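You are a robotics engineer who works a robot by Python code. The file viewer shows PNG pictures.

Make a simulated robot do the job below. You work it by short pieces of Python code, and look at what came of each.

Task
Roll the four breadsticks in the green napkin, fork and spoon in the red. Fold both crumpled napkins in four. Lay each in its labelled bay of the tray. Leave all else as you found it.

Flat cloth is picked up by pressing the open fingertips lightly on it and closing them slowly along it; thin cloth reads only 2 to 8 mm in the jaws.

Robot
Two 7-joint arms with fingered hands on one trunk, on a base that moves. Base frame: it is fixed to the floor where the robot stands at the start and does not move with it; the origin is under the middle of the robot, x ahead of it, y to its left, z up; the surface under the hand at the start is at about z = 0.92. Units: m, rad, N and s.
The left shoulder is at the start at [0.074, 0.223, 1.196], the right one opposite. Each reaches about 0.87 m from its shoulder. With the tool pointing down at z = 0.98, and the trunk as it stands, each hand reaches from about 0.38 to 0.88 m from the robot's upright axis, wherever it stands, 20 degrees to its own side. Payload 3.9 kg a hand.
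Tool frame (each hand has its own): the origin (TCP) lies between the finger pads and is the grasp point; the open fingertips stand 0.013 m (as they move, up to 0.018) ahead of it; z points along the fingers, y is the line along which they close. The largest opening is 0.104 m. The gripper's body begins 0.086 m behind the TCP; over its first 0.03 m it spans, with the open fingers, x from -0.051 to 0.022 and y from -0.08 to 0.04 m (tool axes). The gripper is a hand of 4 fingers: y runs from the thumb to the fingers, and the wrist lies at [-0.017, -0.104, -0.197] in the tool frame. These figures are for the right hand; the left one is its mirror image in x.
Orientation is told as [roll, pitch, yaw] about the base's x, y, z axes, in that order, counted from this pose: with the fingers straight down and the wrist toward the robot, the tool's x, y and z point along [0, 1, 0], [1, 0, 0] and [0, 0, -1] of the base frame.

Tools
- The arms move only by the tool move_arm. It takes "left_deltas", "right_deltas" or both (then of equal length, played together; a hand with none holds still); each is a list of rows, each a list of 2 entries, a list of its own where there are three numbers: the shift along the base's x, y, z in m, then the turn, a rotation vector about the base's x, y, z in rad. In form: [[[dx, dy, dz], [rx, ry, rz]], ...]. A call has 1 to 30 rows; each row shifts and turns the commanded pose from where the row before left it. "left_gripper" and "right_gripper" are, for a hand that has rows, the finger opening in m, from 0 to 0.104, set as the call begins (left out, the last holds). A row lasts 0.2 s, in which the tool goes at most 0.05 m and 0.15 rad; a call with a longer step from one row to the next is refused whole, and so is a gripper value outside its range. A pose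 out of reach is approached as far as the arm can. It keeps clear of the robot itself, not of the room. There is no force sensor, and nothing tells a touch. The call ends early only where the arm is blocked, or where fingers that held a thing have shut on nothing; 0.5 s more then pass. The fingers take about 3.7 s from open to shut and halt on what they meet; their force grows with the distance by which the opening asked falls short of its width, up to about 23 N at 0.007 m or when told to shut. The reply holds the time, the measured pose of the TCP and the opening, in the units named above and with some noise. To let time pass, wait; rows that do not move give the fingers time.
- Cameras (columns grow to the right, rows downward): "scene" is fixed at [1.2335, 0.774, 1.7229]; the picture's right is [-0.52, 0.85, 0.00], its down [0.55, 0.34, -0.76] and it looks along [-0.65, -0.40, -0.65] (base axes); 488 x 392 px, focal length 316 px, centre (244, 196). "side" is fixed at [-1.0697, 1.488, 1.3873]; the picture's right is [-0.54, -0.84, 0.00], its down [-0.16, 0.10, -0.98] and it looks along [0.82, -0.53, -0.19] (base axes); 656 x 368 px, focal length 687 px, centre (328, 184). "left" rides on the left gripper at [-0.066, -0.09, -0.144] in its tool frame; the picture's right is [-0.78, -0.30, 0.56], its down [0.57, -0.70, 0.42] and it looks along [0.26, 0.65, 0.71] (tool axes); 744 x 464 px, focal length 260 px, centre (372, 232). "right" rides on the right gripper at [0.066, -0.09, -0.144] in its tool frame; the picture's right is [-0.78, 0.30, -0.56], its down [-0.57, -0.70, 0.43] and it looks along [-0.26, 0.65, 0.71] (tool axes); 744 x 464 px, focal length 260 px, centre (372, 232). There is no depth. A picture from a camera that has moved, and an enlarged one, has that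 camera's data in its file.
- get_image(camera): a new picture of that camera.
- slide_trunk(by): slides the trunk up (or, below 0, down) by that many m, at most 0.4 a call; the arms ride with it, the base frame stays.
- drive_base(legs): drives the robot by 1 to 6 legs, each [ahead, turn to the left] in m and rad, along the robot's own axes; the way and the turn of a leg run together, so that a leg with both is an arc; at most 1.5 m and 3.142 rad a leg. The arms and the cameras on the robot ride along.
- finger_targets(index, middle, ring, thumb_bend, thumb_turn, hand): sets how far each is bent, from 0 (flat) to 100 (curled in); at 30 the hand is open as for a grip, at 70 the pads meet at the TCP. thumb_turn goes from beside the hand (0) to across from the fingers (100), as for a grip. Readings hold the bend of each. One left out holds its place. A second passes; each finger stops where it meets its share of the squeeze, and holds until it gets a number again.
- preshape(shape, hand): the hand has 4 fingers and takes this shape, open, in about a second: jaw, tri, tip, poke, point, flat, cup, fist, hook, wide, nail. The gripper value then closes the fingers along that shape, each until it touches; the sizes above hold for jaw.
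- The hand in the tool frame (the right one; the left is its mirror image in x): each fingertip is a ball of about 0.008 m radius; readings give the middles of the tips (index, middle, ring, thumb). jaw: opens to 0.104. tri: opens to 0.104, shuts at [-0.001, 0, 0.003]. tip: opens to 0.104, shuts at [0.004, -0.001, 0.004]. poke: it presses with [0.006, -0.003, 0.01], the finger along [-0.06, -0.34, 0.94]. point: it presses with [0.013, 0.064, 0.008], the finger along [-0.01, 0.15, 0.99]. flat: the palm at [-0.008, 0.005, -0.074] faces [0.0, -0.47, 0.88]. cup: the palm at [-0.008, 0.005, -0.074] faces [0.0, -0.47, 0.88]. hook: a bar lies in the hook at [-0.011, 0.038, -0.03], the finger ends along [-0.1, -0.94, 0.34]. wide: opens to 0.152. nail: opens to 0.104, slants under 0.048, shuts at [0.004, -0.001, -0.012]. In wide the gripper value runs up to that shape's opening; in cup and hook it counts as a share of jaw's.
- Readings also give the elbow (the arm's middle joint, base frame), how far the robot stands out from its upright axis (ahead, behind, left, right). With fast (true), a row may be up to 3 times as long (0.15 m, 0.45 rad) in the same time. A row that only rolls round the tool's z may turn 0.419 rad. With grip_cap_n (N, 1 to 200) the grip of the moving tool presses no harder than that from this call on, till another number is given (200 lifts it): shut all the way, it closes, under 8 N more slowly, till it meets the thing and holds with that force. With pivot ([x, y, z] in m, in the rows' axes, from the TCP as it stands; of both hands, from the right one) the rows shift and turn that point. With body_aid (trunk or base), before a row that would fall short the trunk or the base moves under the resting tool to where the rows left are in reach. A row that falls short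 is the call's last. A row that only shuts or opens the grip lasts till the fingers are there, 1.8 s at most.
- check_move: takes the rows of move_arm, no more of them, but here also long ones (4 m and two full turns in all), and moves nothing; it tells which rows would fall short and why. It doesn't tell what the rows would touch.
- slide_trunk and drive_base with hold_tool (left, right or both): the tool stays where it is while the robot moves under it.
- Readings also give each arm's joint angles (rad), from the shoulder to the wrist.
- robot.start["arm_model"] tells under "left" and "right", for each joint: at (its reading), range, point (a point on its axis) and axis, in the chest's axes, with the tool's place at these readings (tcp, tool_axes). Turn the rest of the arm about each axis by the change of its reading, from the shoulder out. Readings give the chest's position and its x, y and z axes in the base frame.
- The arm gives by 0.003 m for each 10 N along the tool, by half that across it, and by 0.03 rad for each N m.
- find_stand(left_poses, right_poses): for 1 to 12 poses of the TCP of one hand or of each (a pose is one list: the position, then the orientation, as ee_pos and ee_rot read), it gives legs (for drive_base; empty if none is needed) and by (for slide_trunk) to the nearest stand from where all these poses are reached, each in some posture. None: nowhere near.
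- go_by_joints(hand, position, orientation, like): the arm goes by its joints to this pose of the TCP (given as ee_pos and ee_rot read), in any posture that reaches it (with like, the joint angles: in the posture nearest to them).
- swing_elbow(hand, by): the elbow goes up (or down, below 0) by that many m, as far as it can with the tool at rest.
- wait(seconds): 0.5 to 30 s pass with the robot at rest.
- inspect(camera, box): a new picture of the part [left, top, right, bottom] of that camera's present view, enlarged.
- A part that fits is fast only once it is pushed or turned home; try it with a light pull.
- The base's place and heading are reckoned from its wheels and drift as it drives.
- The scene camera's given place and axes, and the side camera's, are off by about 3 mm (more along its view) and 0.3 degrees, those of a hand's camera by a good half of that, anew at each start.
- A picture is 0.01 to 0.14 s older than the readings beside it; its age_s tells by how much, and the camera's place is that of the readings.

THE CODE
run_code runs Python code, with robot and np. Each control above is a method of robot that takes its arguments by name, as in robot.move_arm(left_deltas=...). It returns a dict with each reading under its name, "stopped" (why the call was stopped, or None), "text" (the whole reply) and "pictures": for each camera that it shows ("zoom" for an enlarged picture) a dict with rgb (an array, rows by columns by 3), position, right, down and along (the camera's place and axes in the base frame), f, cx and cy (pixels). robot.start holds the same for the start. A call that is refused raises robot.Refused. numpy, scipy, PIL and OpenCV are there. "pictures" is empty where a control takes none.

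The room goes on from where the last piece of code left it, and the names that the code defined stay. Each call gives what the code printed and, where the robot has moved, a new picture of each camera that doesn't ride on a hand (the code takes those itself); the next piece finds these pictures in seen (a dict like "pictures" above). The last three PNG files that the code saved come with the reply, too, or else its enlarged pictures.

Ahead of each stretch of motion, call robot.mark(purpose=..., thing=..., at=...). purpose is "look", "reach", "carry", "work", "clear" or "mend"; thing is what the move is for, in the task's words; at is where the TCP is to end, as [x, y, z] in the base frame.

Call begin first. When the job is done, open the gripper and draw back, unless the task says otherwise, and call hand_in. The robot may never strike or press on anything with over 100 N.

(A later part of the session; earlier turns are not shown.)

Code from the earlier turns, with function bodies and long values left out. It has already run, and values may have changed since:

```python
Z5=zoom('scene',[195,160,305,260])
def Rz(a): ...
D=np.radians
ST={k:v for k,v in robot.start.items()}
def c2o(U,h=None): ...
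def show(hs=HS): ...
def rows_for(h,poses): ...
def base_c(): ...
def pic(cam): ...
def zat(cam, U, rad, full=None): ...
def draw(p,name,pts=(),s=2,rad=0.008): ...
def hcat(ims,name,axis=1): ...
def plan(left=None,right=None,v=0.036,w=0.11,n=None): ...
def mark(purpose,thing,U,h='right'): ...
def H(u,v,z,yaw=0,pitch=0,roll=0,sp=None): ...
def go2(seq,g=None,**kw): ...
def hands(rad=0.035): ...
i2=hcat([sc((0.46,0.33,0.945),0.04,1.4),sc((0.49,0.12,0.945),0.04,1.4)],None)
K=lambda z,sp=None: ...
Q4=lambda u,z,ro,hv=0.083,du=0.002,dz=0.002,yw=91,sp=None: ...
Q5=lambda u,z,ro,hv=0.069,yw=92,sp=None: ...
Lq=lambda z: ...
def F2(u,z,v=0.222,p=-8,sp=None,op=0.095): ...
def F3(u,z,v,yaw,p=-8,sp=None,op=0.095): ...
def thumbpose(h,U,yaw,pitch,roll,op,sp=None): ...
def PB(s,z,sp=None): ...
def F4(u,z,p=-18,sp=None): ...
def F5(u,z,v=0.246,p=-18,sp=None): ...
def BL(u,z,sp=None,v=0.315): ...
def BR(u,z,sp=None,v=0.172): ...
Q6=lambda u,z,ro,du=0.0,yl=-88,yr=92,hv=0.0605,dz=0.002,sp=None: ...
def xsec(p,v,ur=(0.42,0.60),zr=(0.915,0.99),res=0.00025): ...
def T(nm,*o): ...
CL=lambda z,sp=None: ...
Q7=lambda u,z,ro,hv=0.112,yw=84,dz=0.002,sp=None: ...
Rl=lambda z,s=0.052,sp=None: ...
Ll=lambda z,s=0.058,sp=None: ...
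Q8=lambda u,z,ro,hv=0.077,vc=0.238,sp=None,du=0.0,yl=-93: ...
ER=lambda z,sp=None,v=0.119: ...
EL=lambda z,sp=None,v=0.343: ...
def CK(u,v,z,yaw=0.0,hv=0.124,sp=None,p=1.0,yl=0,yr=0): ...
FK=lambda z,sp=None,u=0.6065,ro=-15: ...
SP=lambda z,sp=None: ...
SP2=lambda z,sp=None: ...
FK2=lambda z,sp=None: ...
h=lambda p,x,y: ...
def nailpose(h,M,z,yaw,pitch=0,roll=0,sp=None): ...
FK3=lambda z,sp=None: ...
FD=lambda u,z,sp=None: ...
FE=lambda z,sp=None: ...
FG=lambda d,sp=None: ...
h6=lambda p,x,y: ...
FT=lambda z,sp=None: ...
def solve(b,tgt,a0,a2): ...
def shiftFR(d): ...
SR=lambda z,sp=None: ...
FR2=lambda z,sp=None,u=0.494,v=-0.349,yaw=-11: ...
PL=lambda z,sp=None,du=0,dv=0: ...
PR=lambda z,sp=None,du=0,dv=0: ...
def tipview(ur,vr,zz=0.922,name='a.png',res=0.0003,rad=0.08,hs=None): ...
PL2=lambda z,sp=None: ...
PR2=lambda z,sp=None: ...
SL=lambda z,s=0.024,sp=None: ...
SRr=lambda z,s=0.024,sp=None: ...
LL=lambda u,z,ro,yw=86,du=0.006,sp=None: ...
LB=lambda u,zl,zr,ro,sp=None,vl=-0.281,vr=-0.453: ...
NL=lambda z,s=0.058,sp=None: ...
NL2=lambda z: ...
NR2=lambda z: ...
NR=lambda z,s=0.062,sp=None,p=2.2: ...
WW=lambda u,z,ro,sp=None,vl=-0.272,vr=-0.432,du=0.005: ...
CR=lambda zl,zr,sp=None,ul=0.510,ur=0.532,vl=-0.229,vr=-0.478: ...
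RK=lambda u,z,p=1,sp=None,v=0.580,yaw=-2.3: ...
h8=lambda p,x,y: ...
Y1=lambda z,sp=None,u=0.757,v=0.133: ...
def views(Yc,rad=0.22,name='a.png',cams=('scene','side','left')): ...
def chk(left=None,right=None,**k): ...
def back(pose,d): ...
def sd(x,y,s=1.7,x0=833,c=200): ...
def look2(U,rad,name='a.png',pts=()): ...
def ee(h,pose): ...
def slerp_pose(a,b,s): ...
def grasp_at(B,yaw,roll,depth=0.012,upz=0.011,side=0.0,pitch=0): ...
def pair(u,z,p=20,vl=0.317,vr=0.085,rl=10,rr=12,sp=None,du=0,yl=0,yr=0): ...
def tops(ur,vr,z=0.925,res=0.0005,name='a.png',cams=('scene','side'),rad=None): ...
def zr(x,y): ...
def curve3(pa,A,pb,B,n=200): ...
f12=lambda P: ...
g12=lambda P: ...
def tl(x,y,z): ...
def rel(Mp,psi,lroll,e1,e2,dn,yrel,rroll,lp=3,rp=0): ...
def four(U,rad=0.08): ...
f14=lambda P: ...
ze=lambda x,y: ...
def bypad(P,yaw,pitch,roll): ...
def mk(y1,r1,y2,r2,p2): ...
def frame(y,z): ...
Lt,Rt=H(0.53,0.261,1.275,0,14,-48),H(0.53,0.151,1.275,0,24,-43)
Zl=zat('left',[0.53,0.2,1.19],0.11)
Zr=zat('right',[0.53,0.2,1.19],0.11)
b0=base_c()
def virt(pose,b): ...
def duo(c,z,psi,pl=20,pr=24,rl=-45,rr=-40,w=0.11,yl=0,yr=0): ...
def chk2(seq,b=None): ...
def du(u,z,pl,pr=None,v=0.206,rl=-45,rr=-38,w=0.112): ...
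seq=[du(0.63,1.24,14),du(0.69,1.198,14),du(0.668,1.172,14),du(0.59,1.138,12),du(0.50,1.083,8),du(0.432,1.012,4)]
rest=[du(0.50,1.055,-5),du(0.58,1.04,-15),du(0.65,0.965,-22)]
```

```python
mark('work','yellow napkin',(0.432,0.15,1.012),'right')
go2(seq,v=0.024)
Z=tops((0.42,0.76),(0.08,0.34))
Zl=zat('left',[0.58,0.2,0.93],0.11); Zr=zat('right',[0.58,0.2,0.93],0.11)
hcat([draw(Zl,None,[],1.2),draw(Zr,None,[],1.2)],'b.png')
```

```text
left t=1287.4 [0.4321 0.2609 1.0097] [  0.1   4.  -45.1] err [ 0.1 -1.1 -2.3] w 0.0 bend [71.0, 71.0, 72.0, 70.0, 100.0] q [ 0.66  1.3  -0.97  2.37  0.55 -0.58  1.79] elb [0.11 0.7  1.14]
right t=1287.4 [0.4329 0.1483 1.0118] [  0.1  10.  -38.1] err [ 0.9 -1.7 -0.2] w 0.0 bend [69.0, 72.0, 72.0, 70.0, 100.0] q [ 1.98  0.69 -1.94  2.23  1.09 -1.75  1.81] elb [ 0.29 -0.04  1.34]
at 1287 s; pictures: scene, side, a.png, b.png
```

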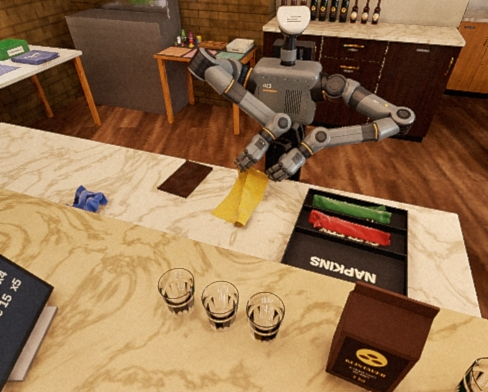

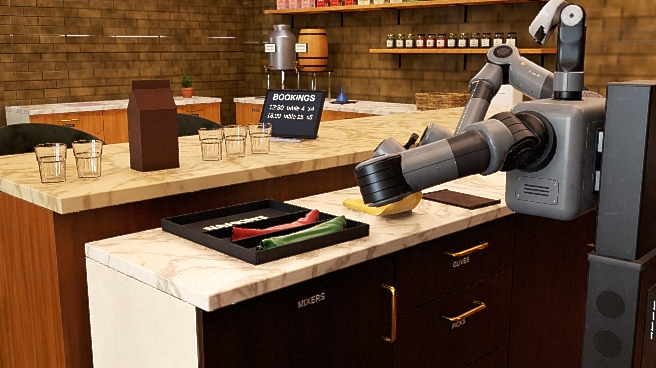

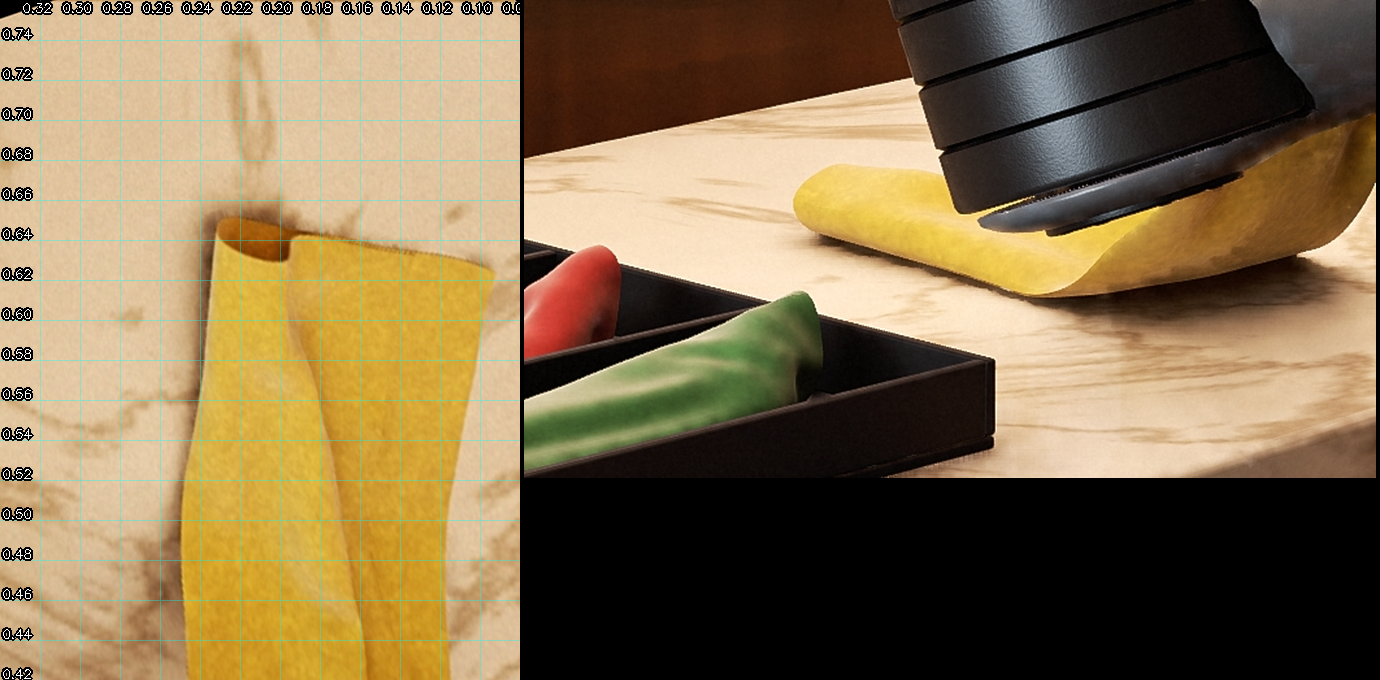

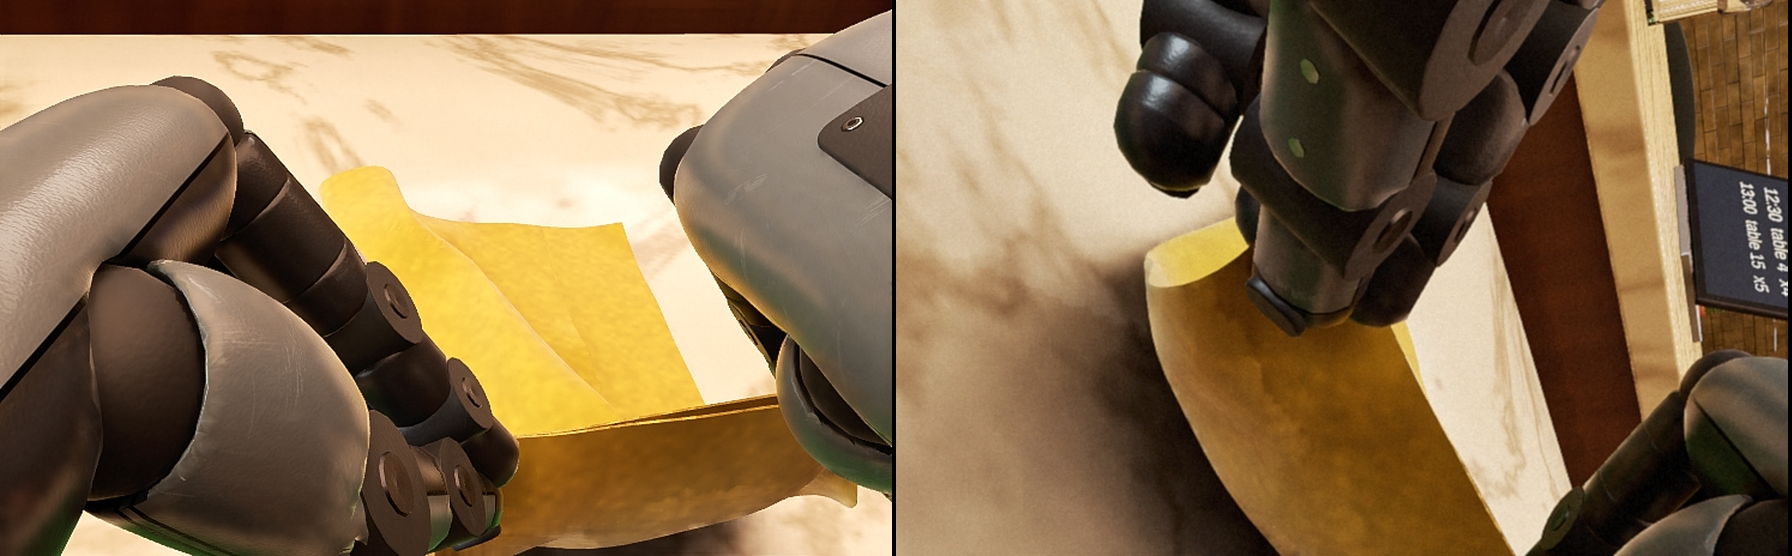

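```python
seq=[du(0.45,1.11,8,rr=-35),du(0.46,1.21,16,rr=-32)]
rest=[du(0.475,1.172,18),du(0.55,1.138,20),du(0.64,1.083,22),du(0.71,1.012,24),du(0.64,1.055,26),du(0.56,1.04,28),du(0.49,0.962,32)]
print(chk2(seq)); print(chk2(seq+rest))
mark('mend','yellow napkin',(0.46,0.15,1.21),'right')
go2(seq,v=0.03)
V=look2([0.46,0.2,1.08],0.17)
Zl=zat('left',[0.46,0.2,1.1],0.11); Zr=zat('right',[0.46,0.2,1.1],0.11)
hcat([draw(Zl,None,[],1.2),draw(Zr,None,[],1.2)],'b.png')
```

```text
every row is in reach
every row is in reach
left t=1289.3 [0.4605 0.2604 1.2083] [  0.2  16.  -45.2] err [ 0.5 -1.6 -1.7] w 0.0 bend [71.0, 71.0, 72.0, 70.0, 100.0] q [ 1.04  1.44 -0.79  2.38  0.96 -0.68  1.7 ] elb [0.13 0.7  1.23]
right t=1289.3 [0.4607 0.1493 1.2111] [  0.1  21.7 -31.9] err [ 0.7 -0.7  1.1] w 0.0 bend [70.0, 72.0, 72.0, 70.0, 100.0] q [ 2.24  0.96 -1.74  2.24  1.16 -1.77  1.57] elb [ 0.23 -0.09  1.42]
at 1290 s; pictures: scene, side, a.png, b.png
```

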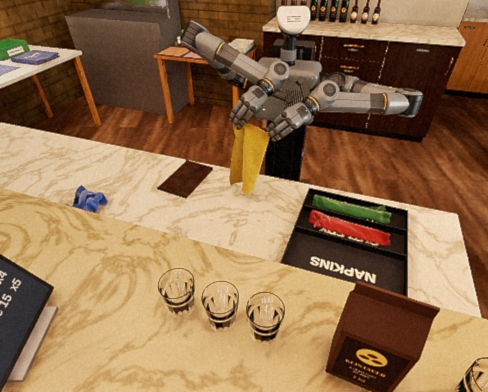

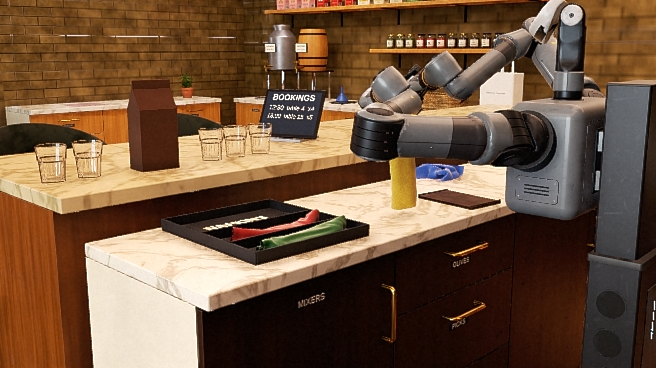

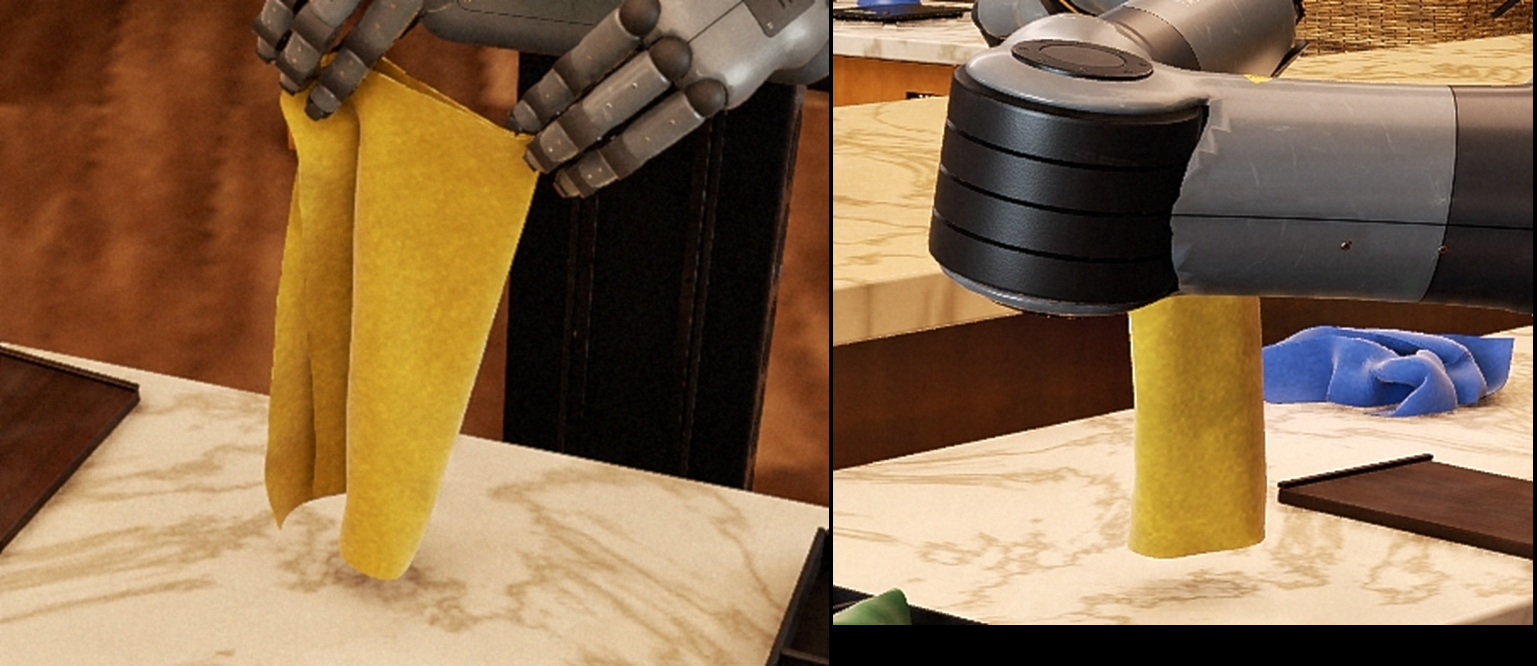

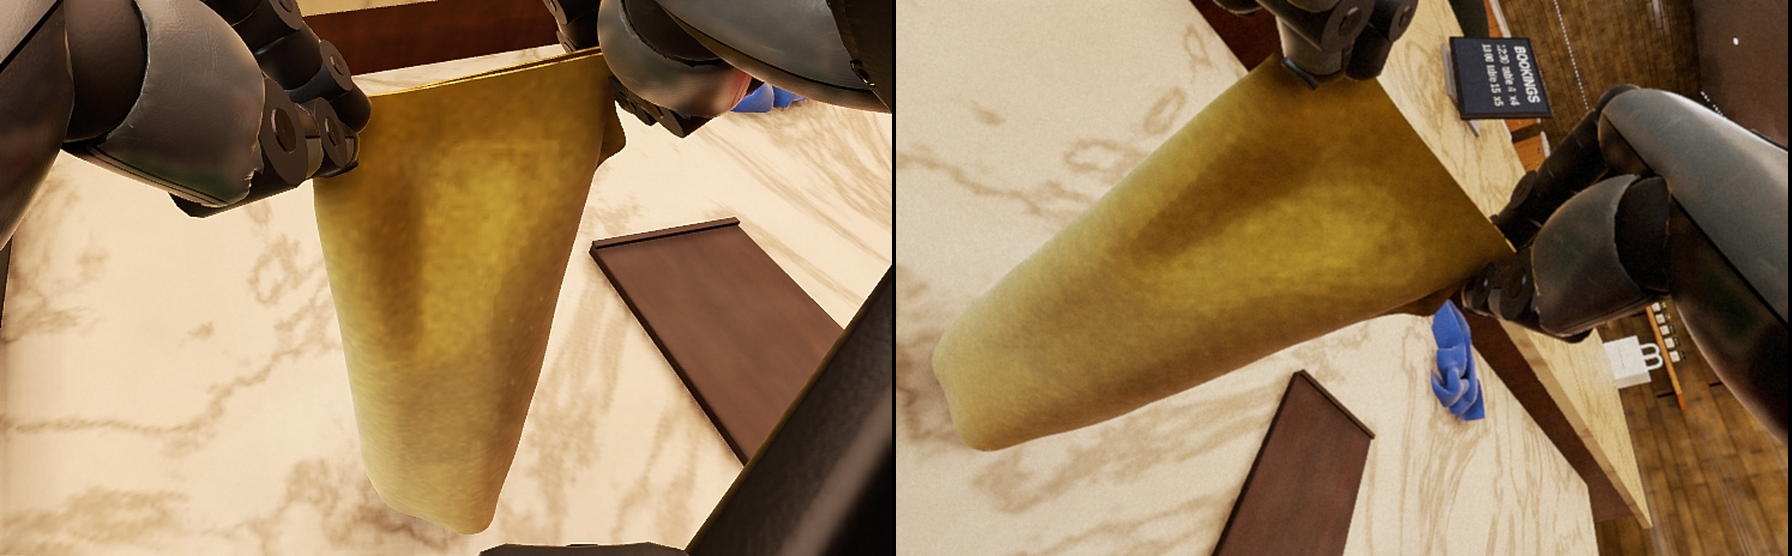

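```python
for k in [dict(pl=10,pr=25,rl=-25,rr=-35),dict(pl=0,pr=30,rl=-22,rr=-42),dict(pl=0,pr=35,rl=-15,rr=-45),dict(pl=-5,pr=35,rl=-20,rr=-50),dict(pl=0,pr=40,rl=-25,rr=-50),dict(pl=10,pr=45,rl=-20,rr=-45),dict(pl=0,pr=30,rl=-22,rr=-42,yl=-12,yr=10)]:
    print(k,chk2([duo((0.47,0.206),1.21,0,w=0.114,**k)]))
```

```text
{'pl': 10, 'pr': 25, 'rl': -25, 'rr': -35} every row is in reach
{'pl': 0, 'pr': 30, 'rl': -22, 'rr': -42} every row is in reach
{'pl': 0, 'pr': 35, 'rl': -15, 'rr': -45} every row is in reach
{'pl': -5, 'pr': 35, 'rl': -20, 'rr': -50} every row is in reach
{'pl': 0, 'pr': 40, 'rl': -25, 'rr': -50} every row is in reach
{'pl': 10, 'pr': 45, 'rl': -20, 'rr': -45} every row is in reach
{'pl': 0, 'pr': 30, 'rl': -22, 'rr': -42, 'yl': -12, 'yr': 10} every row is in reach
at 1291 s; pictures: scene, side
```

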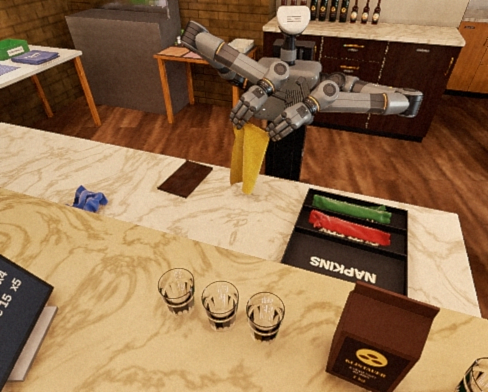

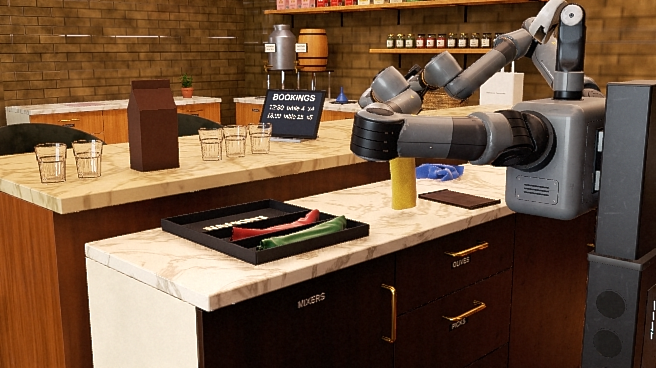

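```python
show()
Zs,Ze,Zl,Zr=four((0.47,0.206,1.09),0.2)
```

```text
left t=1289.3 [0.4605 0.2604 1.2083] [  0.2  16.  -45.2] err [ 0.5 -1.6 -1.7] w 0.0 bend [71.0, 71.0, 72.0, 70.0, 100.0] q [ 1.04  1.44 -0.79  2.38  0.96 -0.68  1.7 ] elb [0.13 0.7  1.23]
right t=1289.3 [0.4607 0.1493 1.2111] [  0.1  21.7 -31.9] err [ 0.7 -0.7  1.1] w 0.0 bend [70.0, 72.0, 72.0, 70.0, 100.0] q [ 2.24  0.96 -1.74  2.24  1.16 -1.77  1.57] elb [ 0.23 -0.09  1.42]
at 1291 s; pictures: b.png, a.png
```

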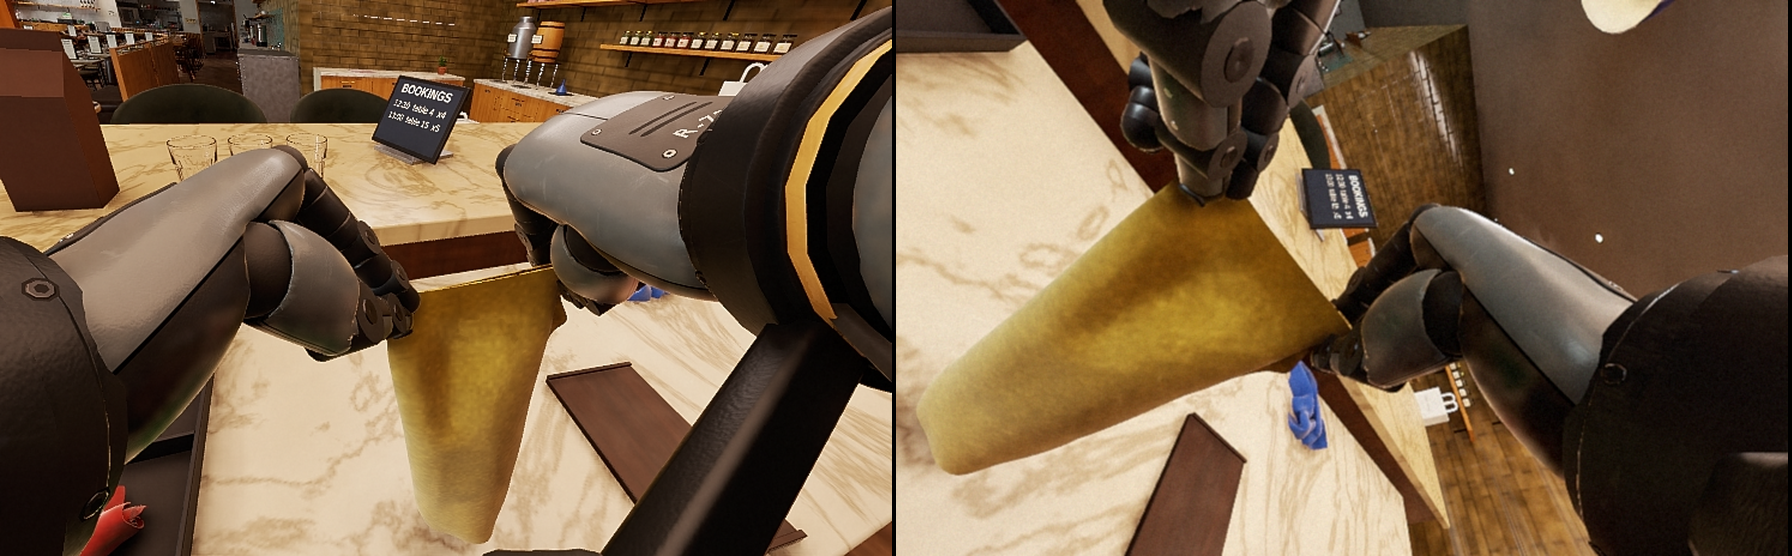

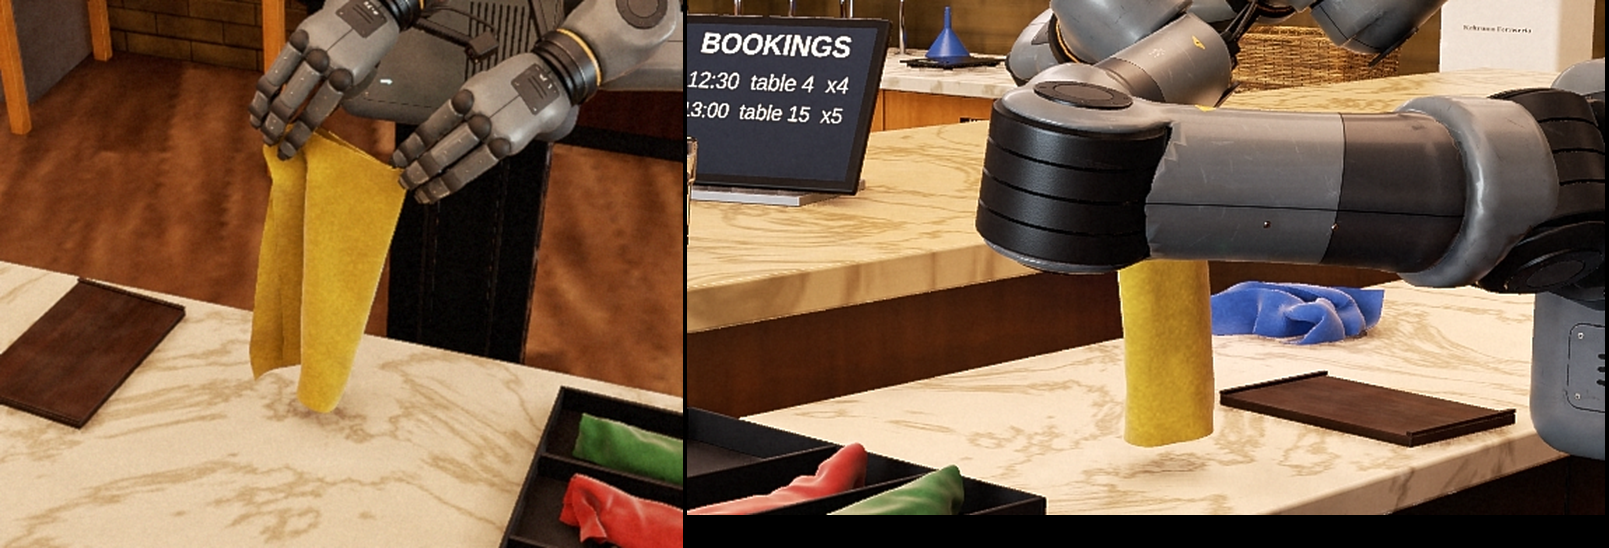

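```python
L,R=duo((0.47,0.206),1.21,0,w=0.114,pl=4,pr=28,rl=-22,rr=-42)
print(chk2([(L,R)]))
mark('work','yellow napkin',L[0] if isinstance(L,tuple) else L[:3,3],'left') if False else robot.mark(purpose='work',thing='yellow napkin',at=[float(x) for x in c2o(np.array([0.47,0.263,1.21]))])
go2([(L,R)])
show()
Zs,Ze,Zl,Zr=four((0.47,0.206,1.09),0.2)
```

```text
every row is in reach
left t=1292.5 [0.4694 0.2614 1.2091] [ -0.3   4.9 -24.2] err [-0.6 -1.6 -0.9] w 0.0 bend [71.0, 71.0, 72.0, 70.0, 100.0] q [ 1.42  1.25 -0.91  2.21  1.31 -1.19  1.46] elb [0.19 0.65 1.27]
right t=1292.5 [0.4708 0.1493 1.2114] [  0.1  28.2 -42. ] err [0.8 0.3 1.4] w 0.0 bend [70.0, 72.0, 72.0, 70.0, 100.0] q [ 2.37  0.79 -1.93  2.18  1.16 -1.81  1.65] elb [ 0.22 -0.04  1.44]
left t=1292.5 [0.4694 0.2614 1.2091] [ -0.3   4.9 -24.2] err [-0.6 -1.6 -0.9] w 0.0 bend [71.0, 71.0, 72.0, 70.0, 100.0] q [ 1.42  1.25 -0.91  2.21  1.31 -1.19  1.46] elb [0.19 0.65 1.27]
right t=1292.5 [0.4708 0.1493 1.2114] [  0.1  28.2 -42. ] err [0.8 0.3 1.4] w 0.0 bend [70.0, 72.0, 72.0, 70.0, 100.0] q [ 2.37  0.79 -1.93  2.18  1.16 -1.81  1.65] elb [ 0.22 -0.04  1.44]
at 1293 s; pictures: scene, side, b.png, a.png
```

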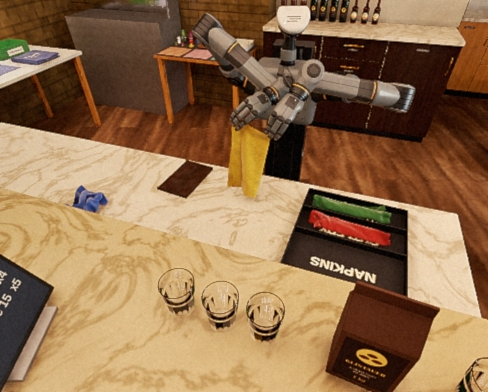

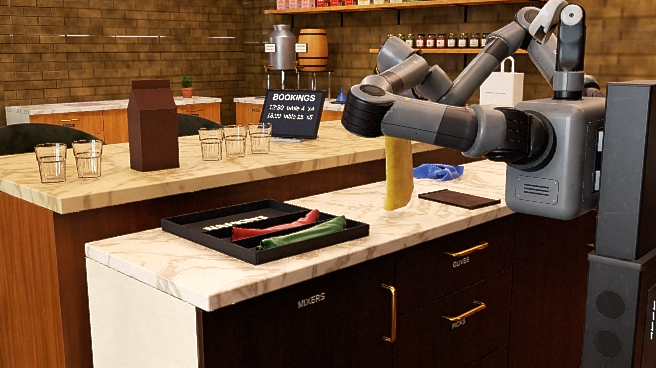

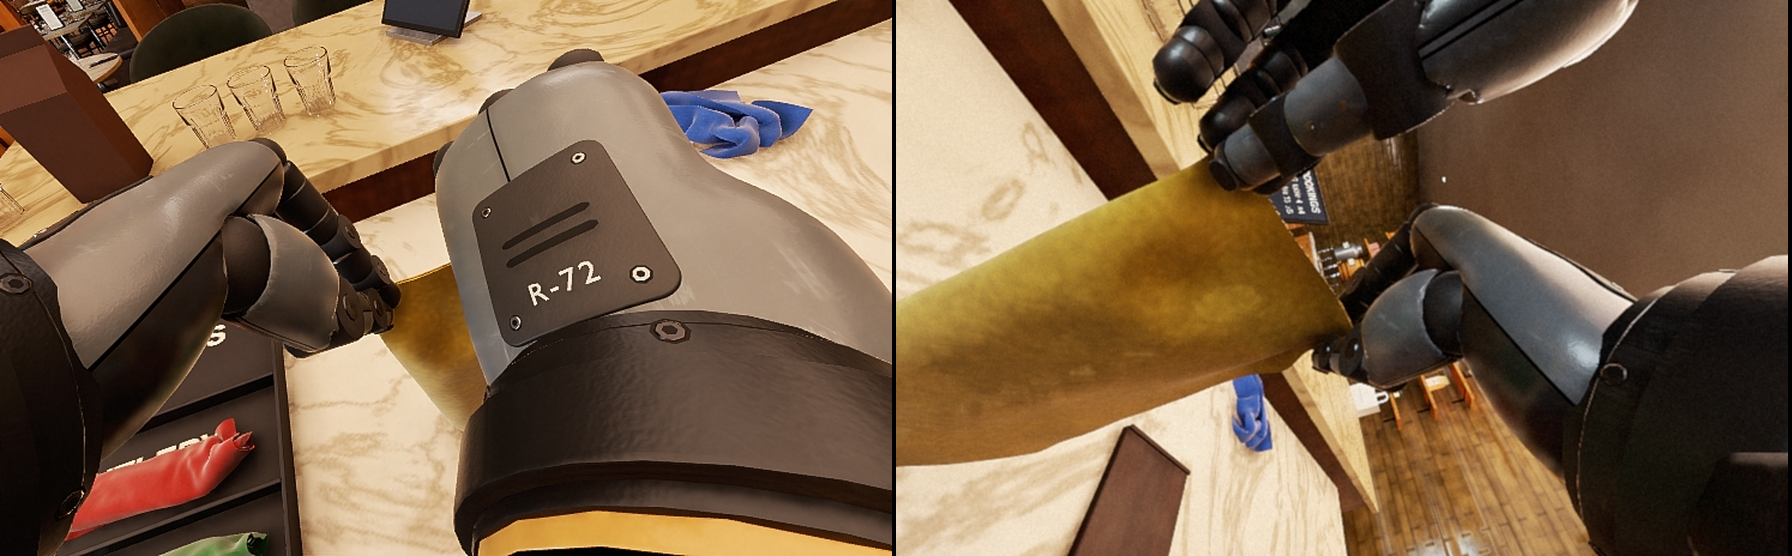

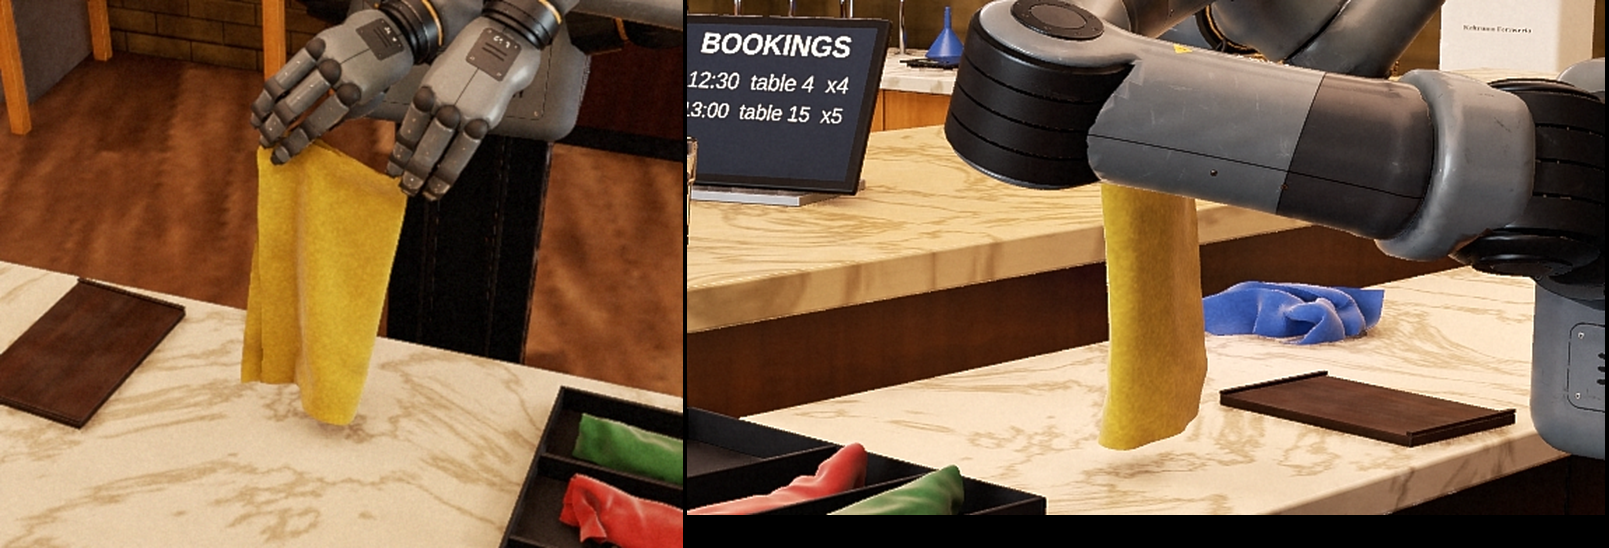

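```python
Z1=zat('scene',np.array([0.48,0.206,0.98]),0.1); Z2=zat('scene',np.array([0.47,0.206,1.19]),0.1)
hcat([draw(Z1,None,[],1.6),draw(Z2,None,[],1.6)],'a.png')
Z3=zat('right',np.array([0.47,0.206,1.0]),0.13); Z4=zat('side',np.array([0.47,0.206,1.0]),0.1)
hcat([draw(Z3,None,[],1.2),draw(Z4,None,[],1.2)],'b.png')
```

```text
at 1293 s; pictures: a.png, b.png
```

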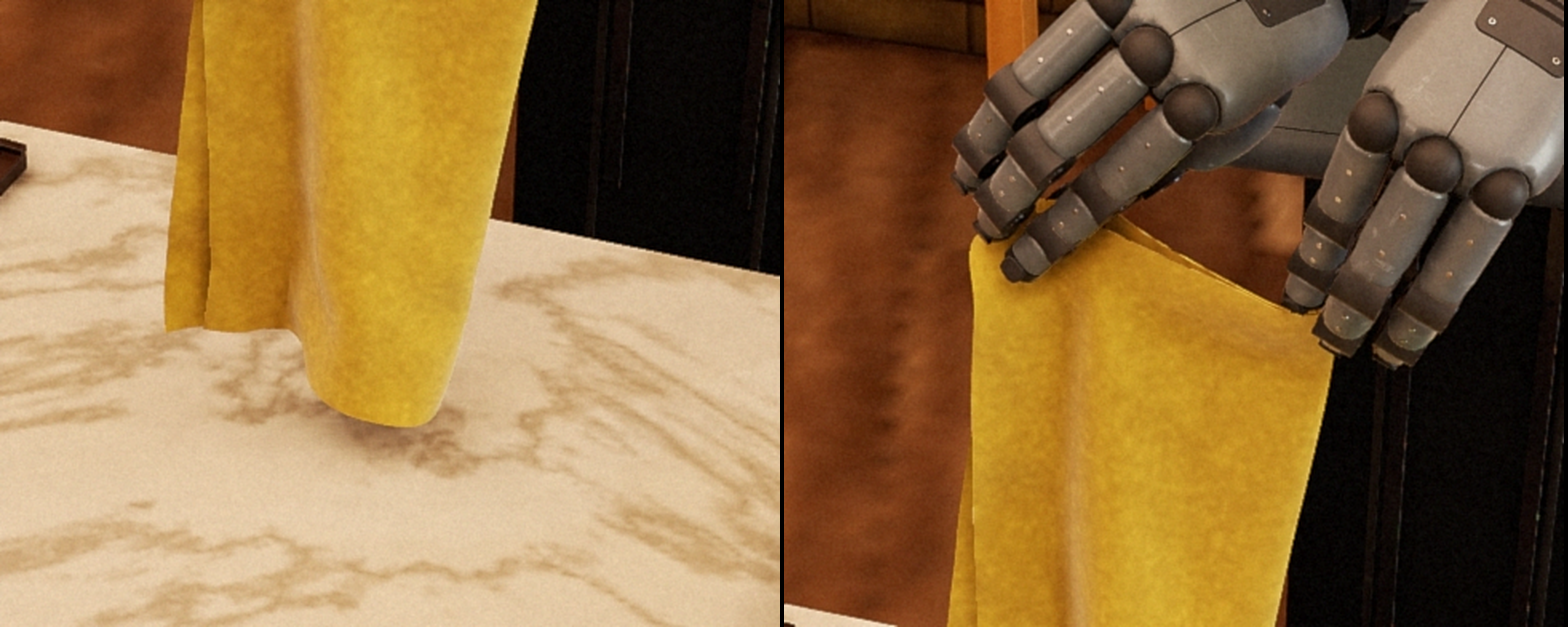

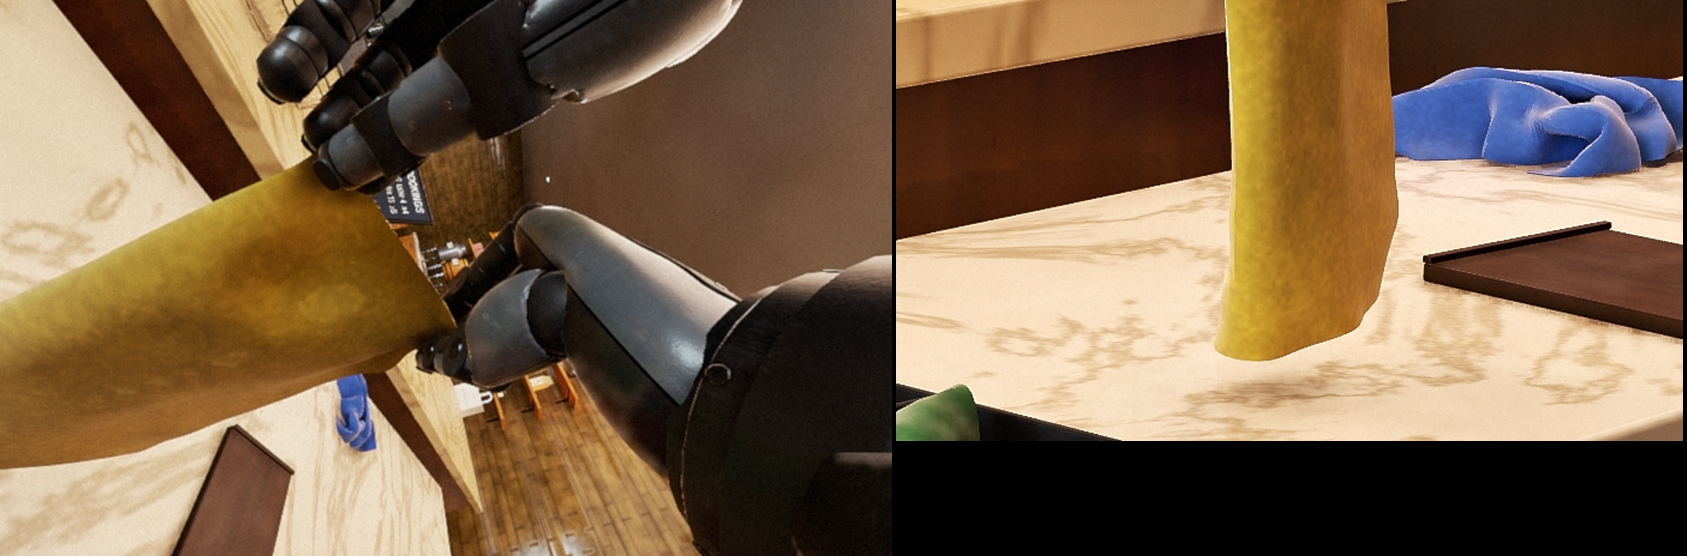

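```python
def d2(u,z,pl,pr,rl=-16,rr=-42,v=0.206,w=0.114): return duo((u,v),z,0,pl,pr,rl,rr,w)
seq=[d2(0.475,1.185,0,30),d2(0.49,1.168,4,30),d2(0.55,1.138,10,34),d2(0.64,1.083,18,40),d2(0.71,1.012,24,44)]
print(chk2(seq))
seq2=seq+[d2(0.64,1.055,22,42),d2(0.56,1.04,22,42),d2(0.52,1.0,25,42),d2(0.50,0.962,28,42)]
print(chk2(seq2))
```

```text
every row is in reach
left hand would fall short: row 16 (row 16: the arm would meet the other arm; short by 0.014 m and 0.017 rad; another posture of the arm reaches the last pose; with body_aid the robot looks for a place from which the rows are in r
at 1293 s; pictures: scene, side
```

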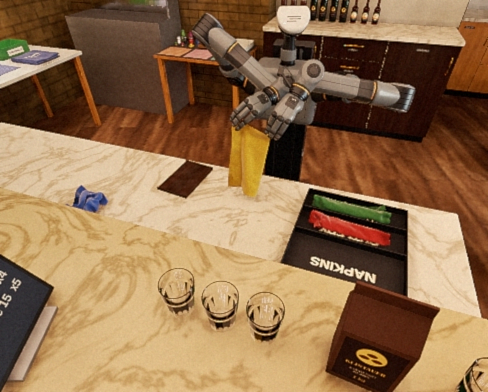

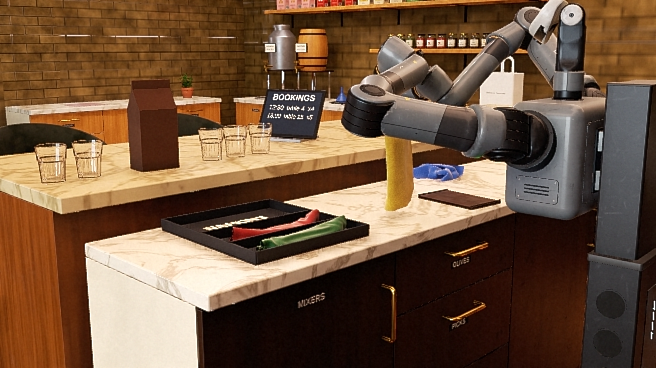

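```python
mark('work','yellow napkin',(0.64,0.263,1.083),'left')
go2(seq[:4],v=0.03)
show()
Zs,Ze,Zl,Zr=four((0.54,0.206,0.96),0.14)
```

```text
left t=1296.8 [0.6399 0.2621 1.0817] [ -0.3  18.7 -18. ] err [-0.1 -0.9 -1.3] w 0.0 bend [71.0, 70.0, 72.0, 70.0, 100.0] q [ 1.84  0.98 -1.94  1.73  0.66 -0.52  1.91] elb [0.24 0.58 1.32]
right t=1296.8 [0.6408 0.1479 1.0846] [  0.1  39.8 -42.2] err [ 0.8 -1.1  1.6] w 0.0 bend [70.0, 72.0, 72.0, 70.0, 100.0] q [ 2.03  0.44 -2.24  1.61  0.8  -1.58  1.85] elb [0.29 0.03 1.34]
left t=1296.8 [0.6399 0.2621 1.0817] [ -0.3  18.7 -18. ] err [-0.1 -0.9 -1.3] w 0.0 bend [71.0, 70.0, 72.0, 70.0, 100.0] q [ 1.84  0.98 -1.94  1.73  0.66 -0.52  1.91] elb [0.24 0.58 1.32]
right t=1296.8 [0.6408 0.1479 1.0846] [  0.1  39.8 -42.2] err [ 0.8 -1.1  1.6] w 0.0 bend [70.0, 72.0, 72.0, 70.0, 100.0] q [ 2.03  0.44 -2.24  1.61  0.8  -1.58  1.85] elb [0.29 0.03 1.34]
at 1297 s; pictures: scene, side, b.png, a.png
```

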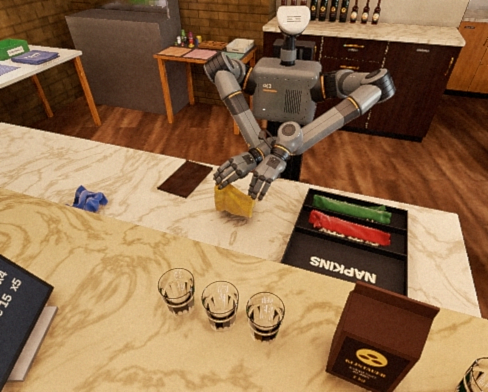

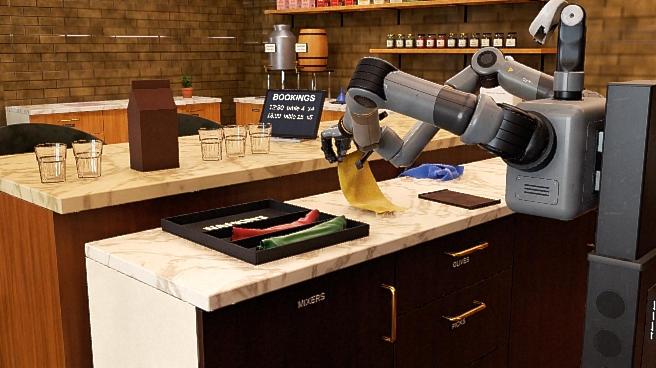

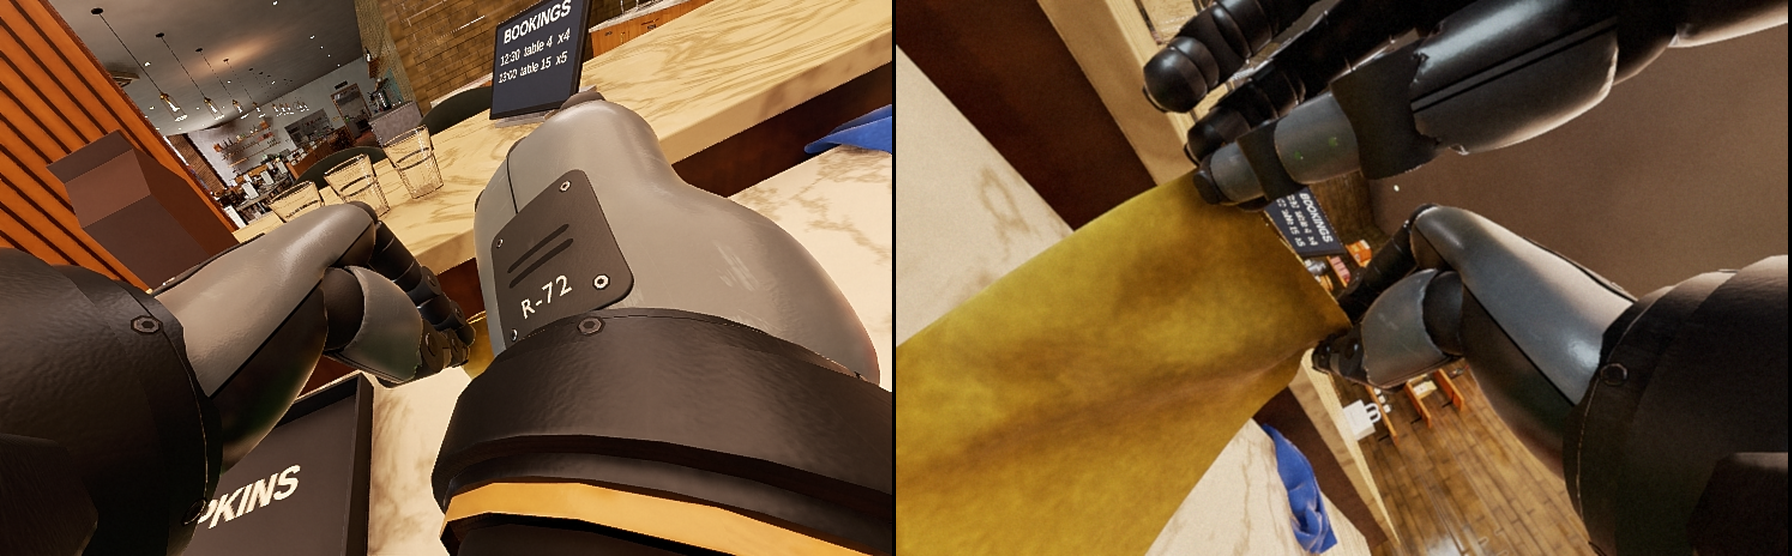

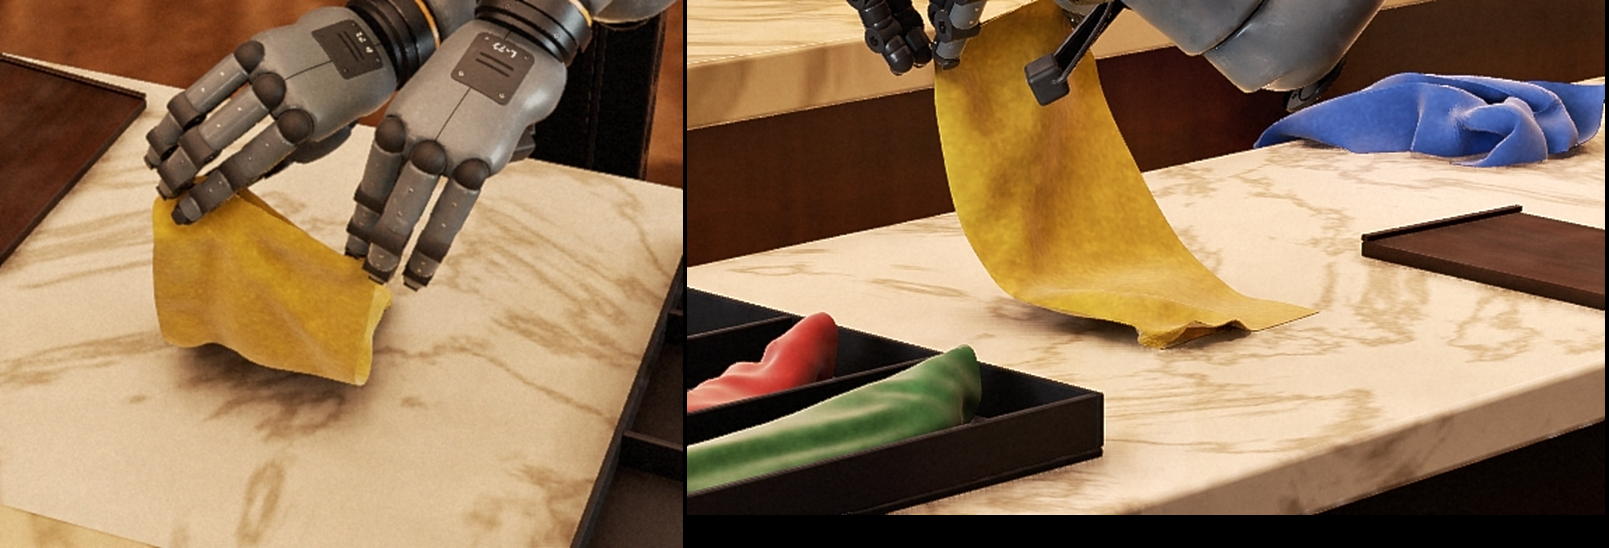

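```python
Z4=zat('side',np.array([0.50,0.22,0.94]),0.05); i1=draw(Z4,None,[],1.3)
mark('work','yellow napkin',(0.72,0.263,1.02),'left')
s=[d2(0.69,1.045,22,40,rl=-18,rr=-40),d2(0.725,1.012,24,40,rl=-20,rr=-38)]
print(chk2(s))
go2(s,v=0.03)
Z5=zat('side',np.array([0.56,0.22,0.94]),0.075); i2=draw(Z5,None,[],1.3)
hcat([i1,i2],'b.png')
Zs=zat('scene',np.array([0.6,0.2,0.95]),0.15); Zr=pic('right')
hcat([draw(Zs,None,[],1.5),draw(Zr,None,[],1.2)],'a.png')
```

```text
left hand would fall short: row 2, 3 (row 2: the arm would meet the other arm; short by 0.005 m and 0.0 rad; another posture of the arm reaches the last pose; with body_aid the robot looks for a place from which the rows are in re
NOT MOVED: left hand would fall short: row 3 (row 3: the arm would meet the other arm; short by 0.016 m and 0.017 rad; another posture of the arm reaches the last pose; with body_aid the robot looks for a place from which the rows are in reach)
left fingertips at the last pose, as now bent (base frame): [[0.641, 0.409, 1.015], [0.646, 0.426, 1.01], [0.639, 0.443, 1.005], [0.635, 0.416, 1.01]]
right fingertips at the last pose, as now bent (base frame): [[0.664, 0.306, 1.013], [0.658, 0.29, 1.019], [0.652, 0.276, 1.03], [0.652, 0.297, 1.007]]
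Traceback (most recent call last):
  File "code462", line 5, in <module>
    go2(s,v=0.03)
    ~~~^^^^^^^^^^
  File "code39", line 2, in go2
    try: return go([s[0] for s in seq],[s[1] for s in seq],lg=g,rg=g,**kw)
                ~~^^^^^^^^^^^^^^^^^^^^^^^^^^^^^^^^^^^^^^^^^^^^^^^^^^^^^^^^
  File "code13", line 48, in go
    return play(plan(left,right,v,w,n),lg,rg,**kw)
  File "code13", line 34, in play
    print('NOT MOVED:',c['text']); raise RuntimeError('reach')
                                   ^^^^^^^^^^^^^^^^^^^^^^^^^^^
RuntimeError: reach
at 1297 s; pictures: scene, side, 3652_zoom.png
```

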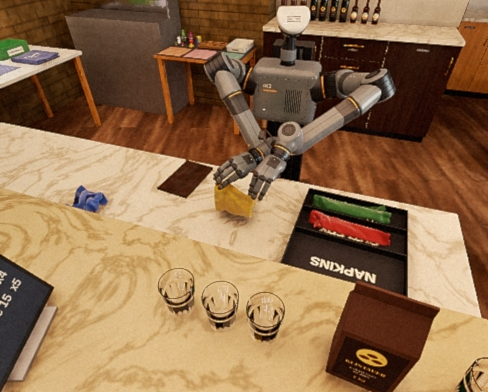

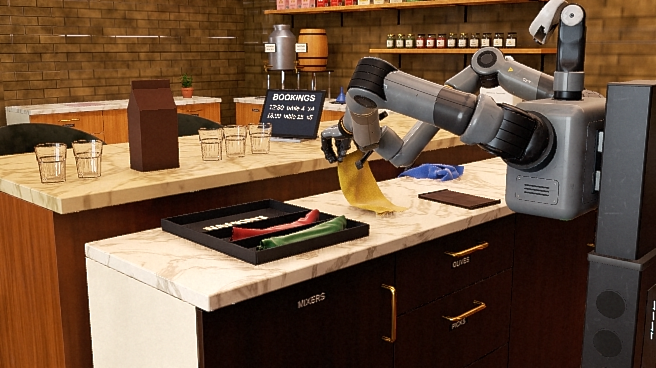

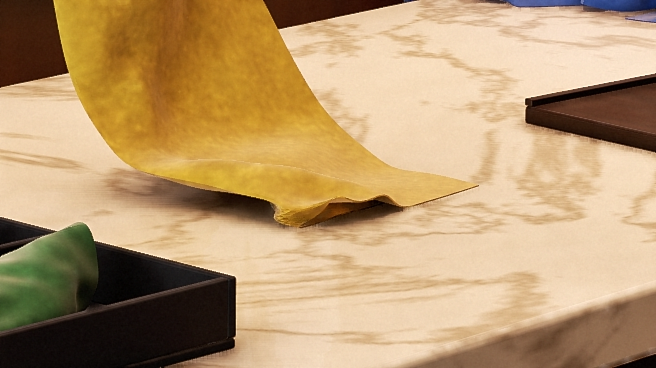

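```python
i1=draw(Z4,None,[],1.3)
s=[d2(0.69,1.045,20,36,rl=-24,rr=-37),d2(0.725,1.012,24,36,rl=-28,rr=-33)]
t=chk2(s); print(t)
if t.startswith('every'):
    go2(s,v=0.03)
    Z5=zat('side',np.array([0.56,0.22,0.94]),0.075); i2=draw(Z5,None,[],1.3)
    hcat([i1,i2],'b.png')
    Zs=zat('scene',np.array([0.6,0.2,0.95]),0.15); Zr=pic('right')
    hcat([draw(Zs,None,[],1.5),draw(Zr,None,[],1.2)],'a.png')
```

```text
every row is in reach
left t=1299.0 [0.7254 0.2625 1.0105] [  0.2  24.8 -30. ] err [ 0.4 -0.5 -1.5] w 0.0 bend [71.0, 70.0, 72.0, 70.0, 100.0] q [ 1.35  0.74 -1.57  1.18  0.21 -0.18  2.03] elb [0.27 0.56 1.18]
right t=1299.0 [0.7258 0.1478 1.0125] [  0.1  35.9 -33. ] err [ 0.8 -1.2  0.5] w 0.0 bend [70.0, 72.0, 72.0, 70.0, 100.0] q [ 1.75  0.39 -2.18  1.2   0.64 -1.27  1.78] elb [0.32 0.02 1.25]
at 1300 s; pictures: scene, side, b.png, a.png
```

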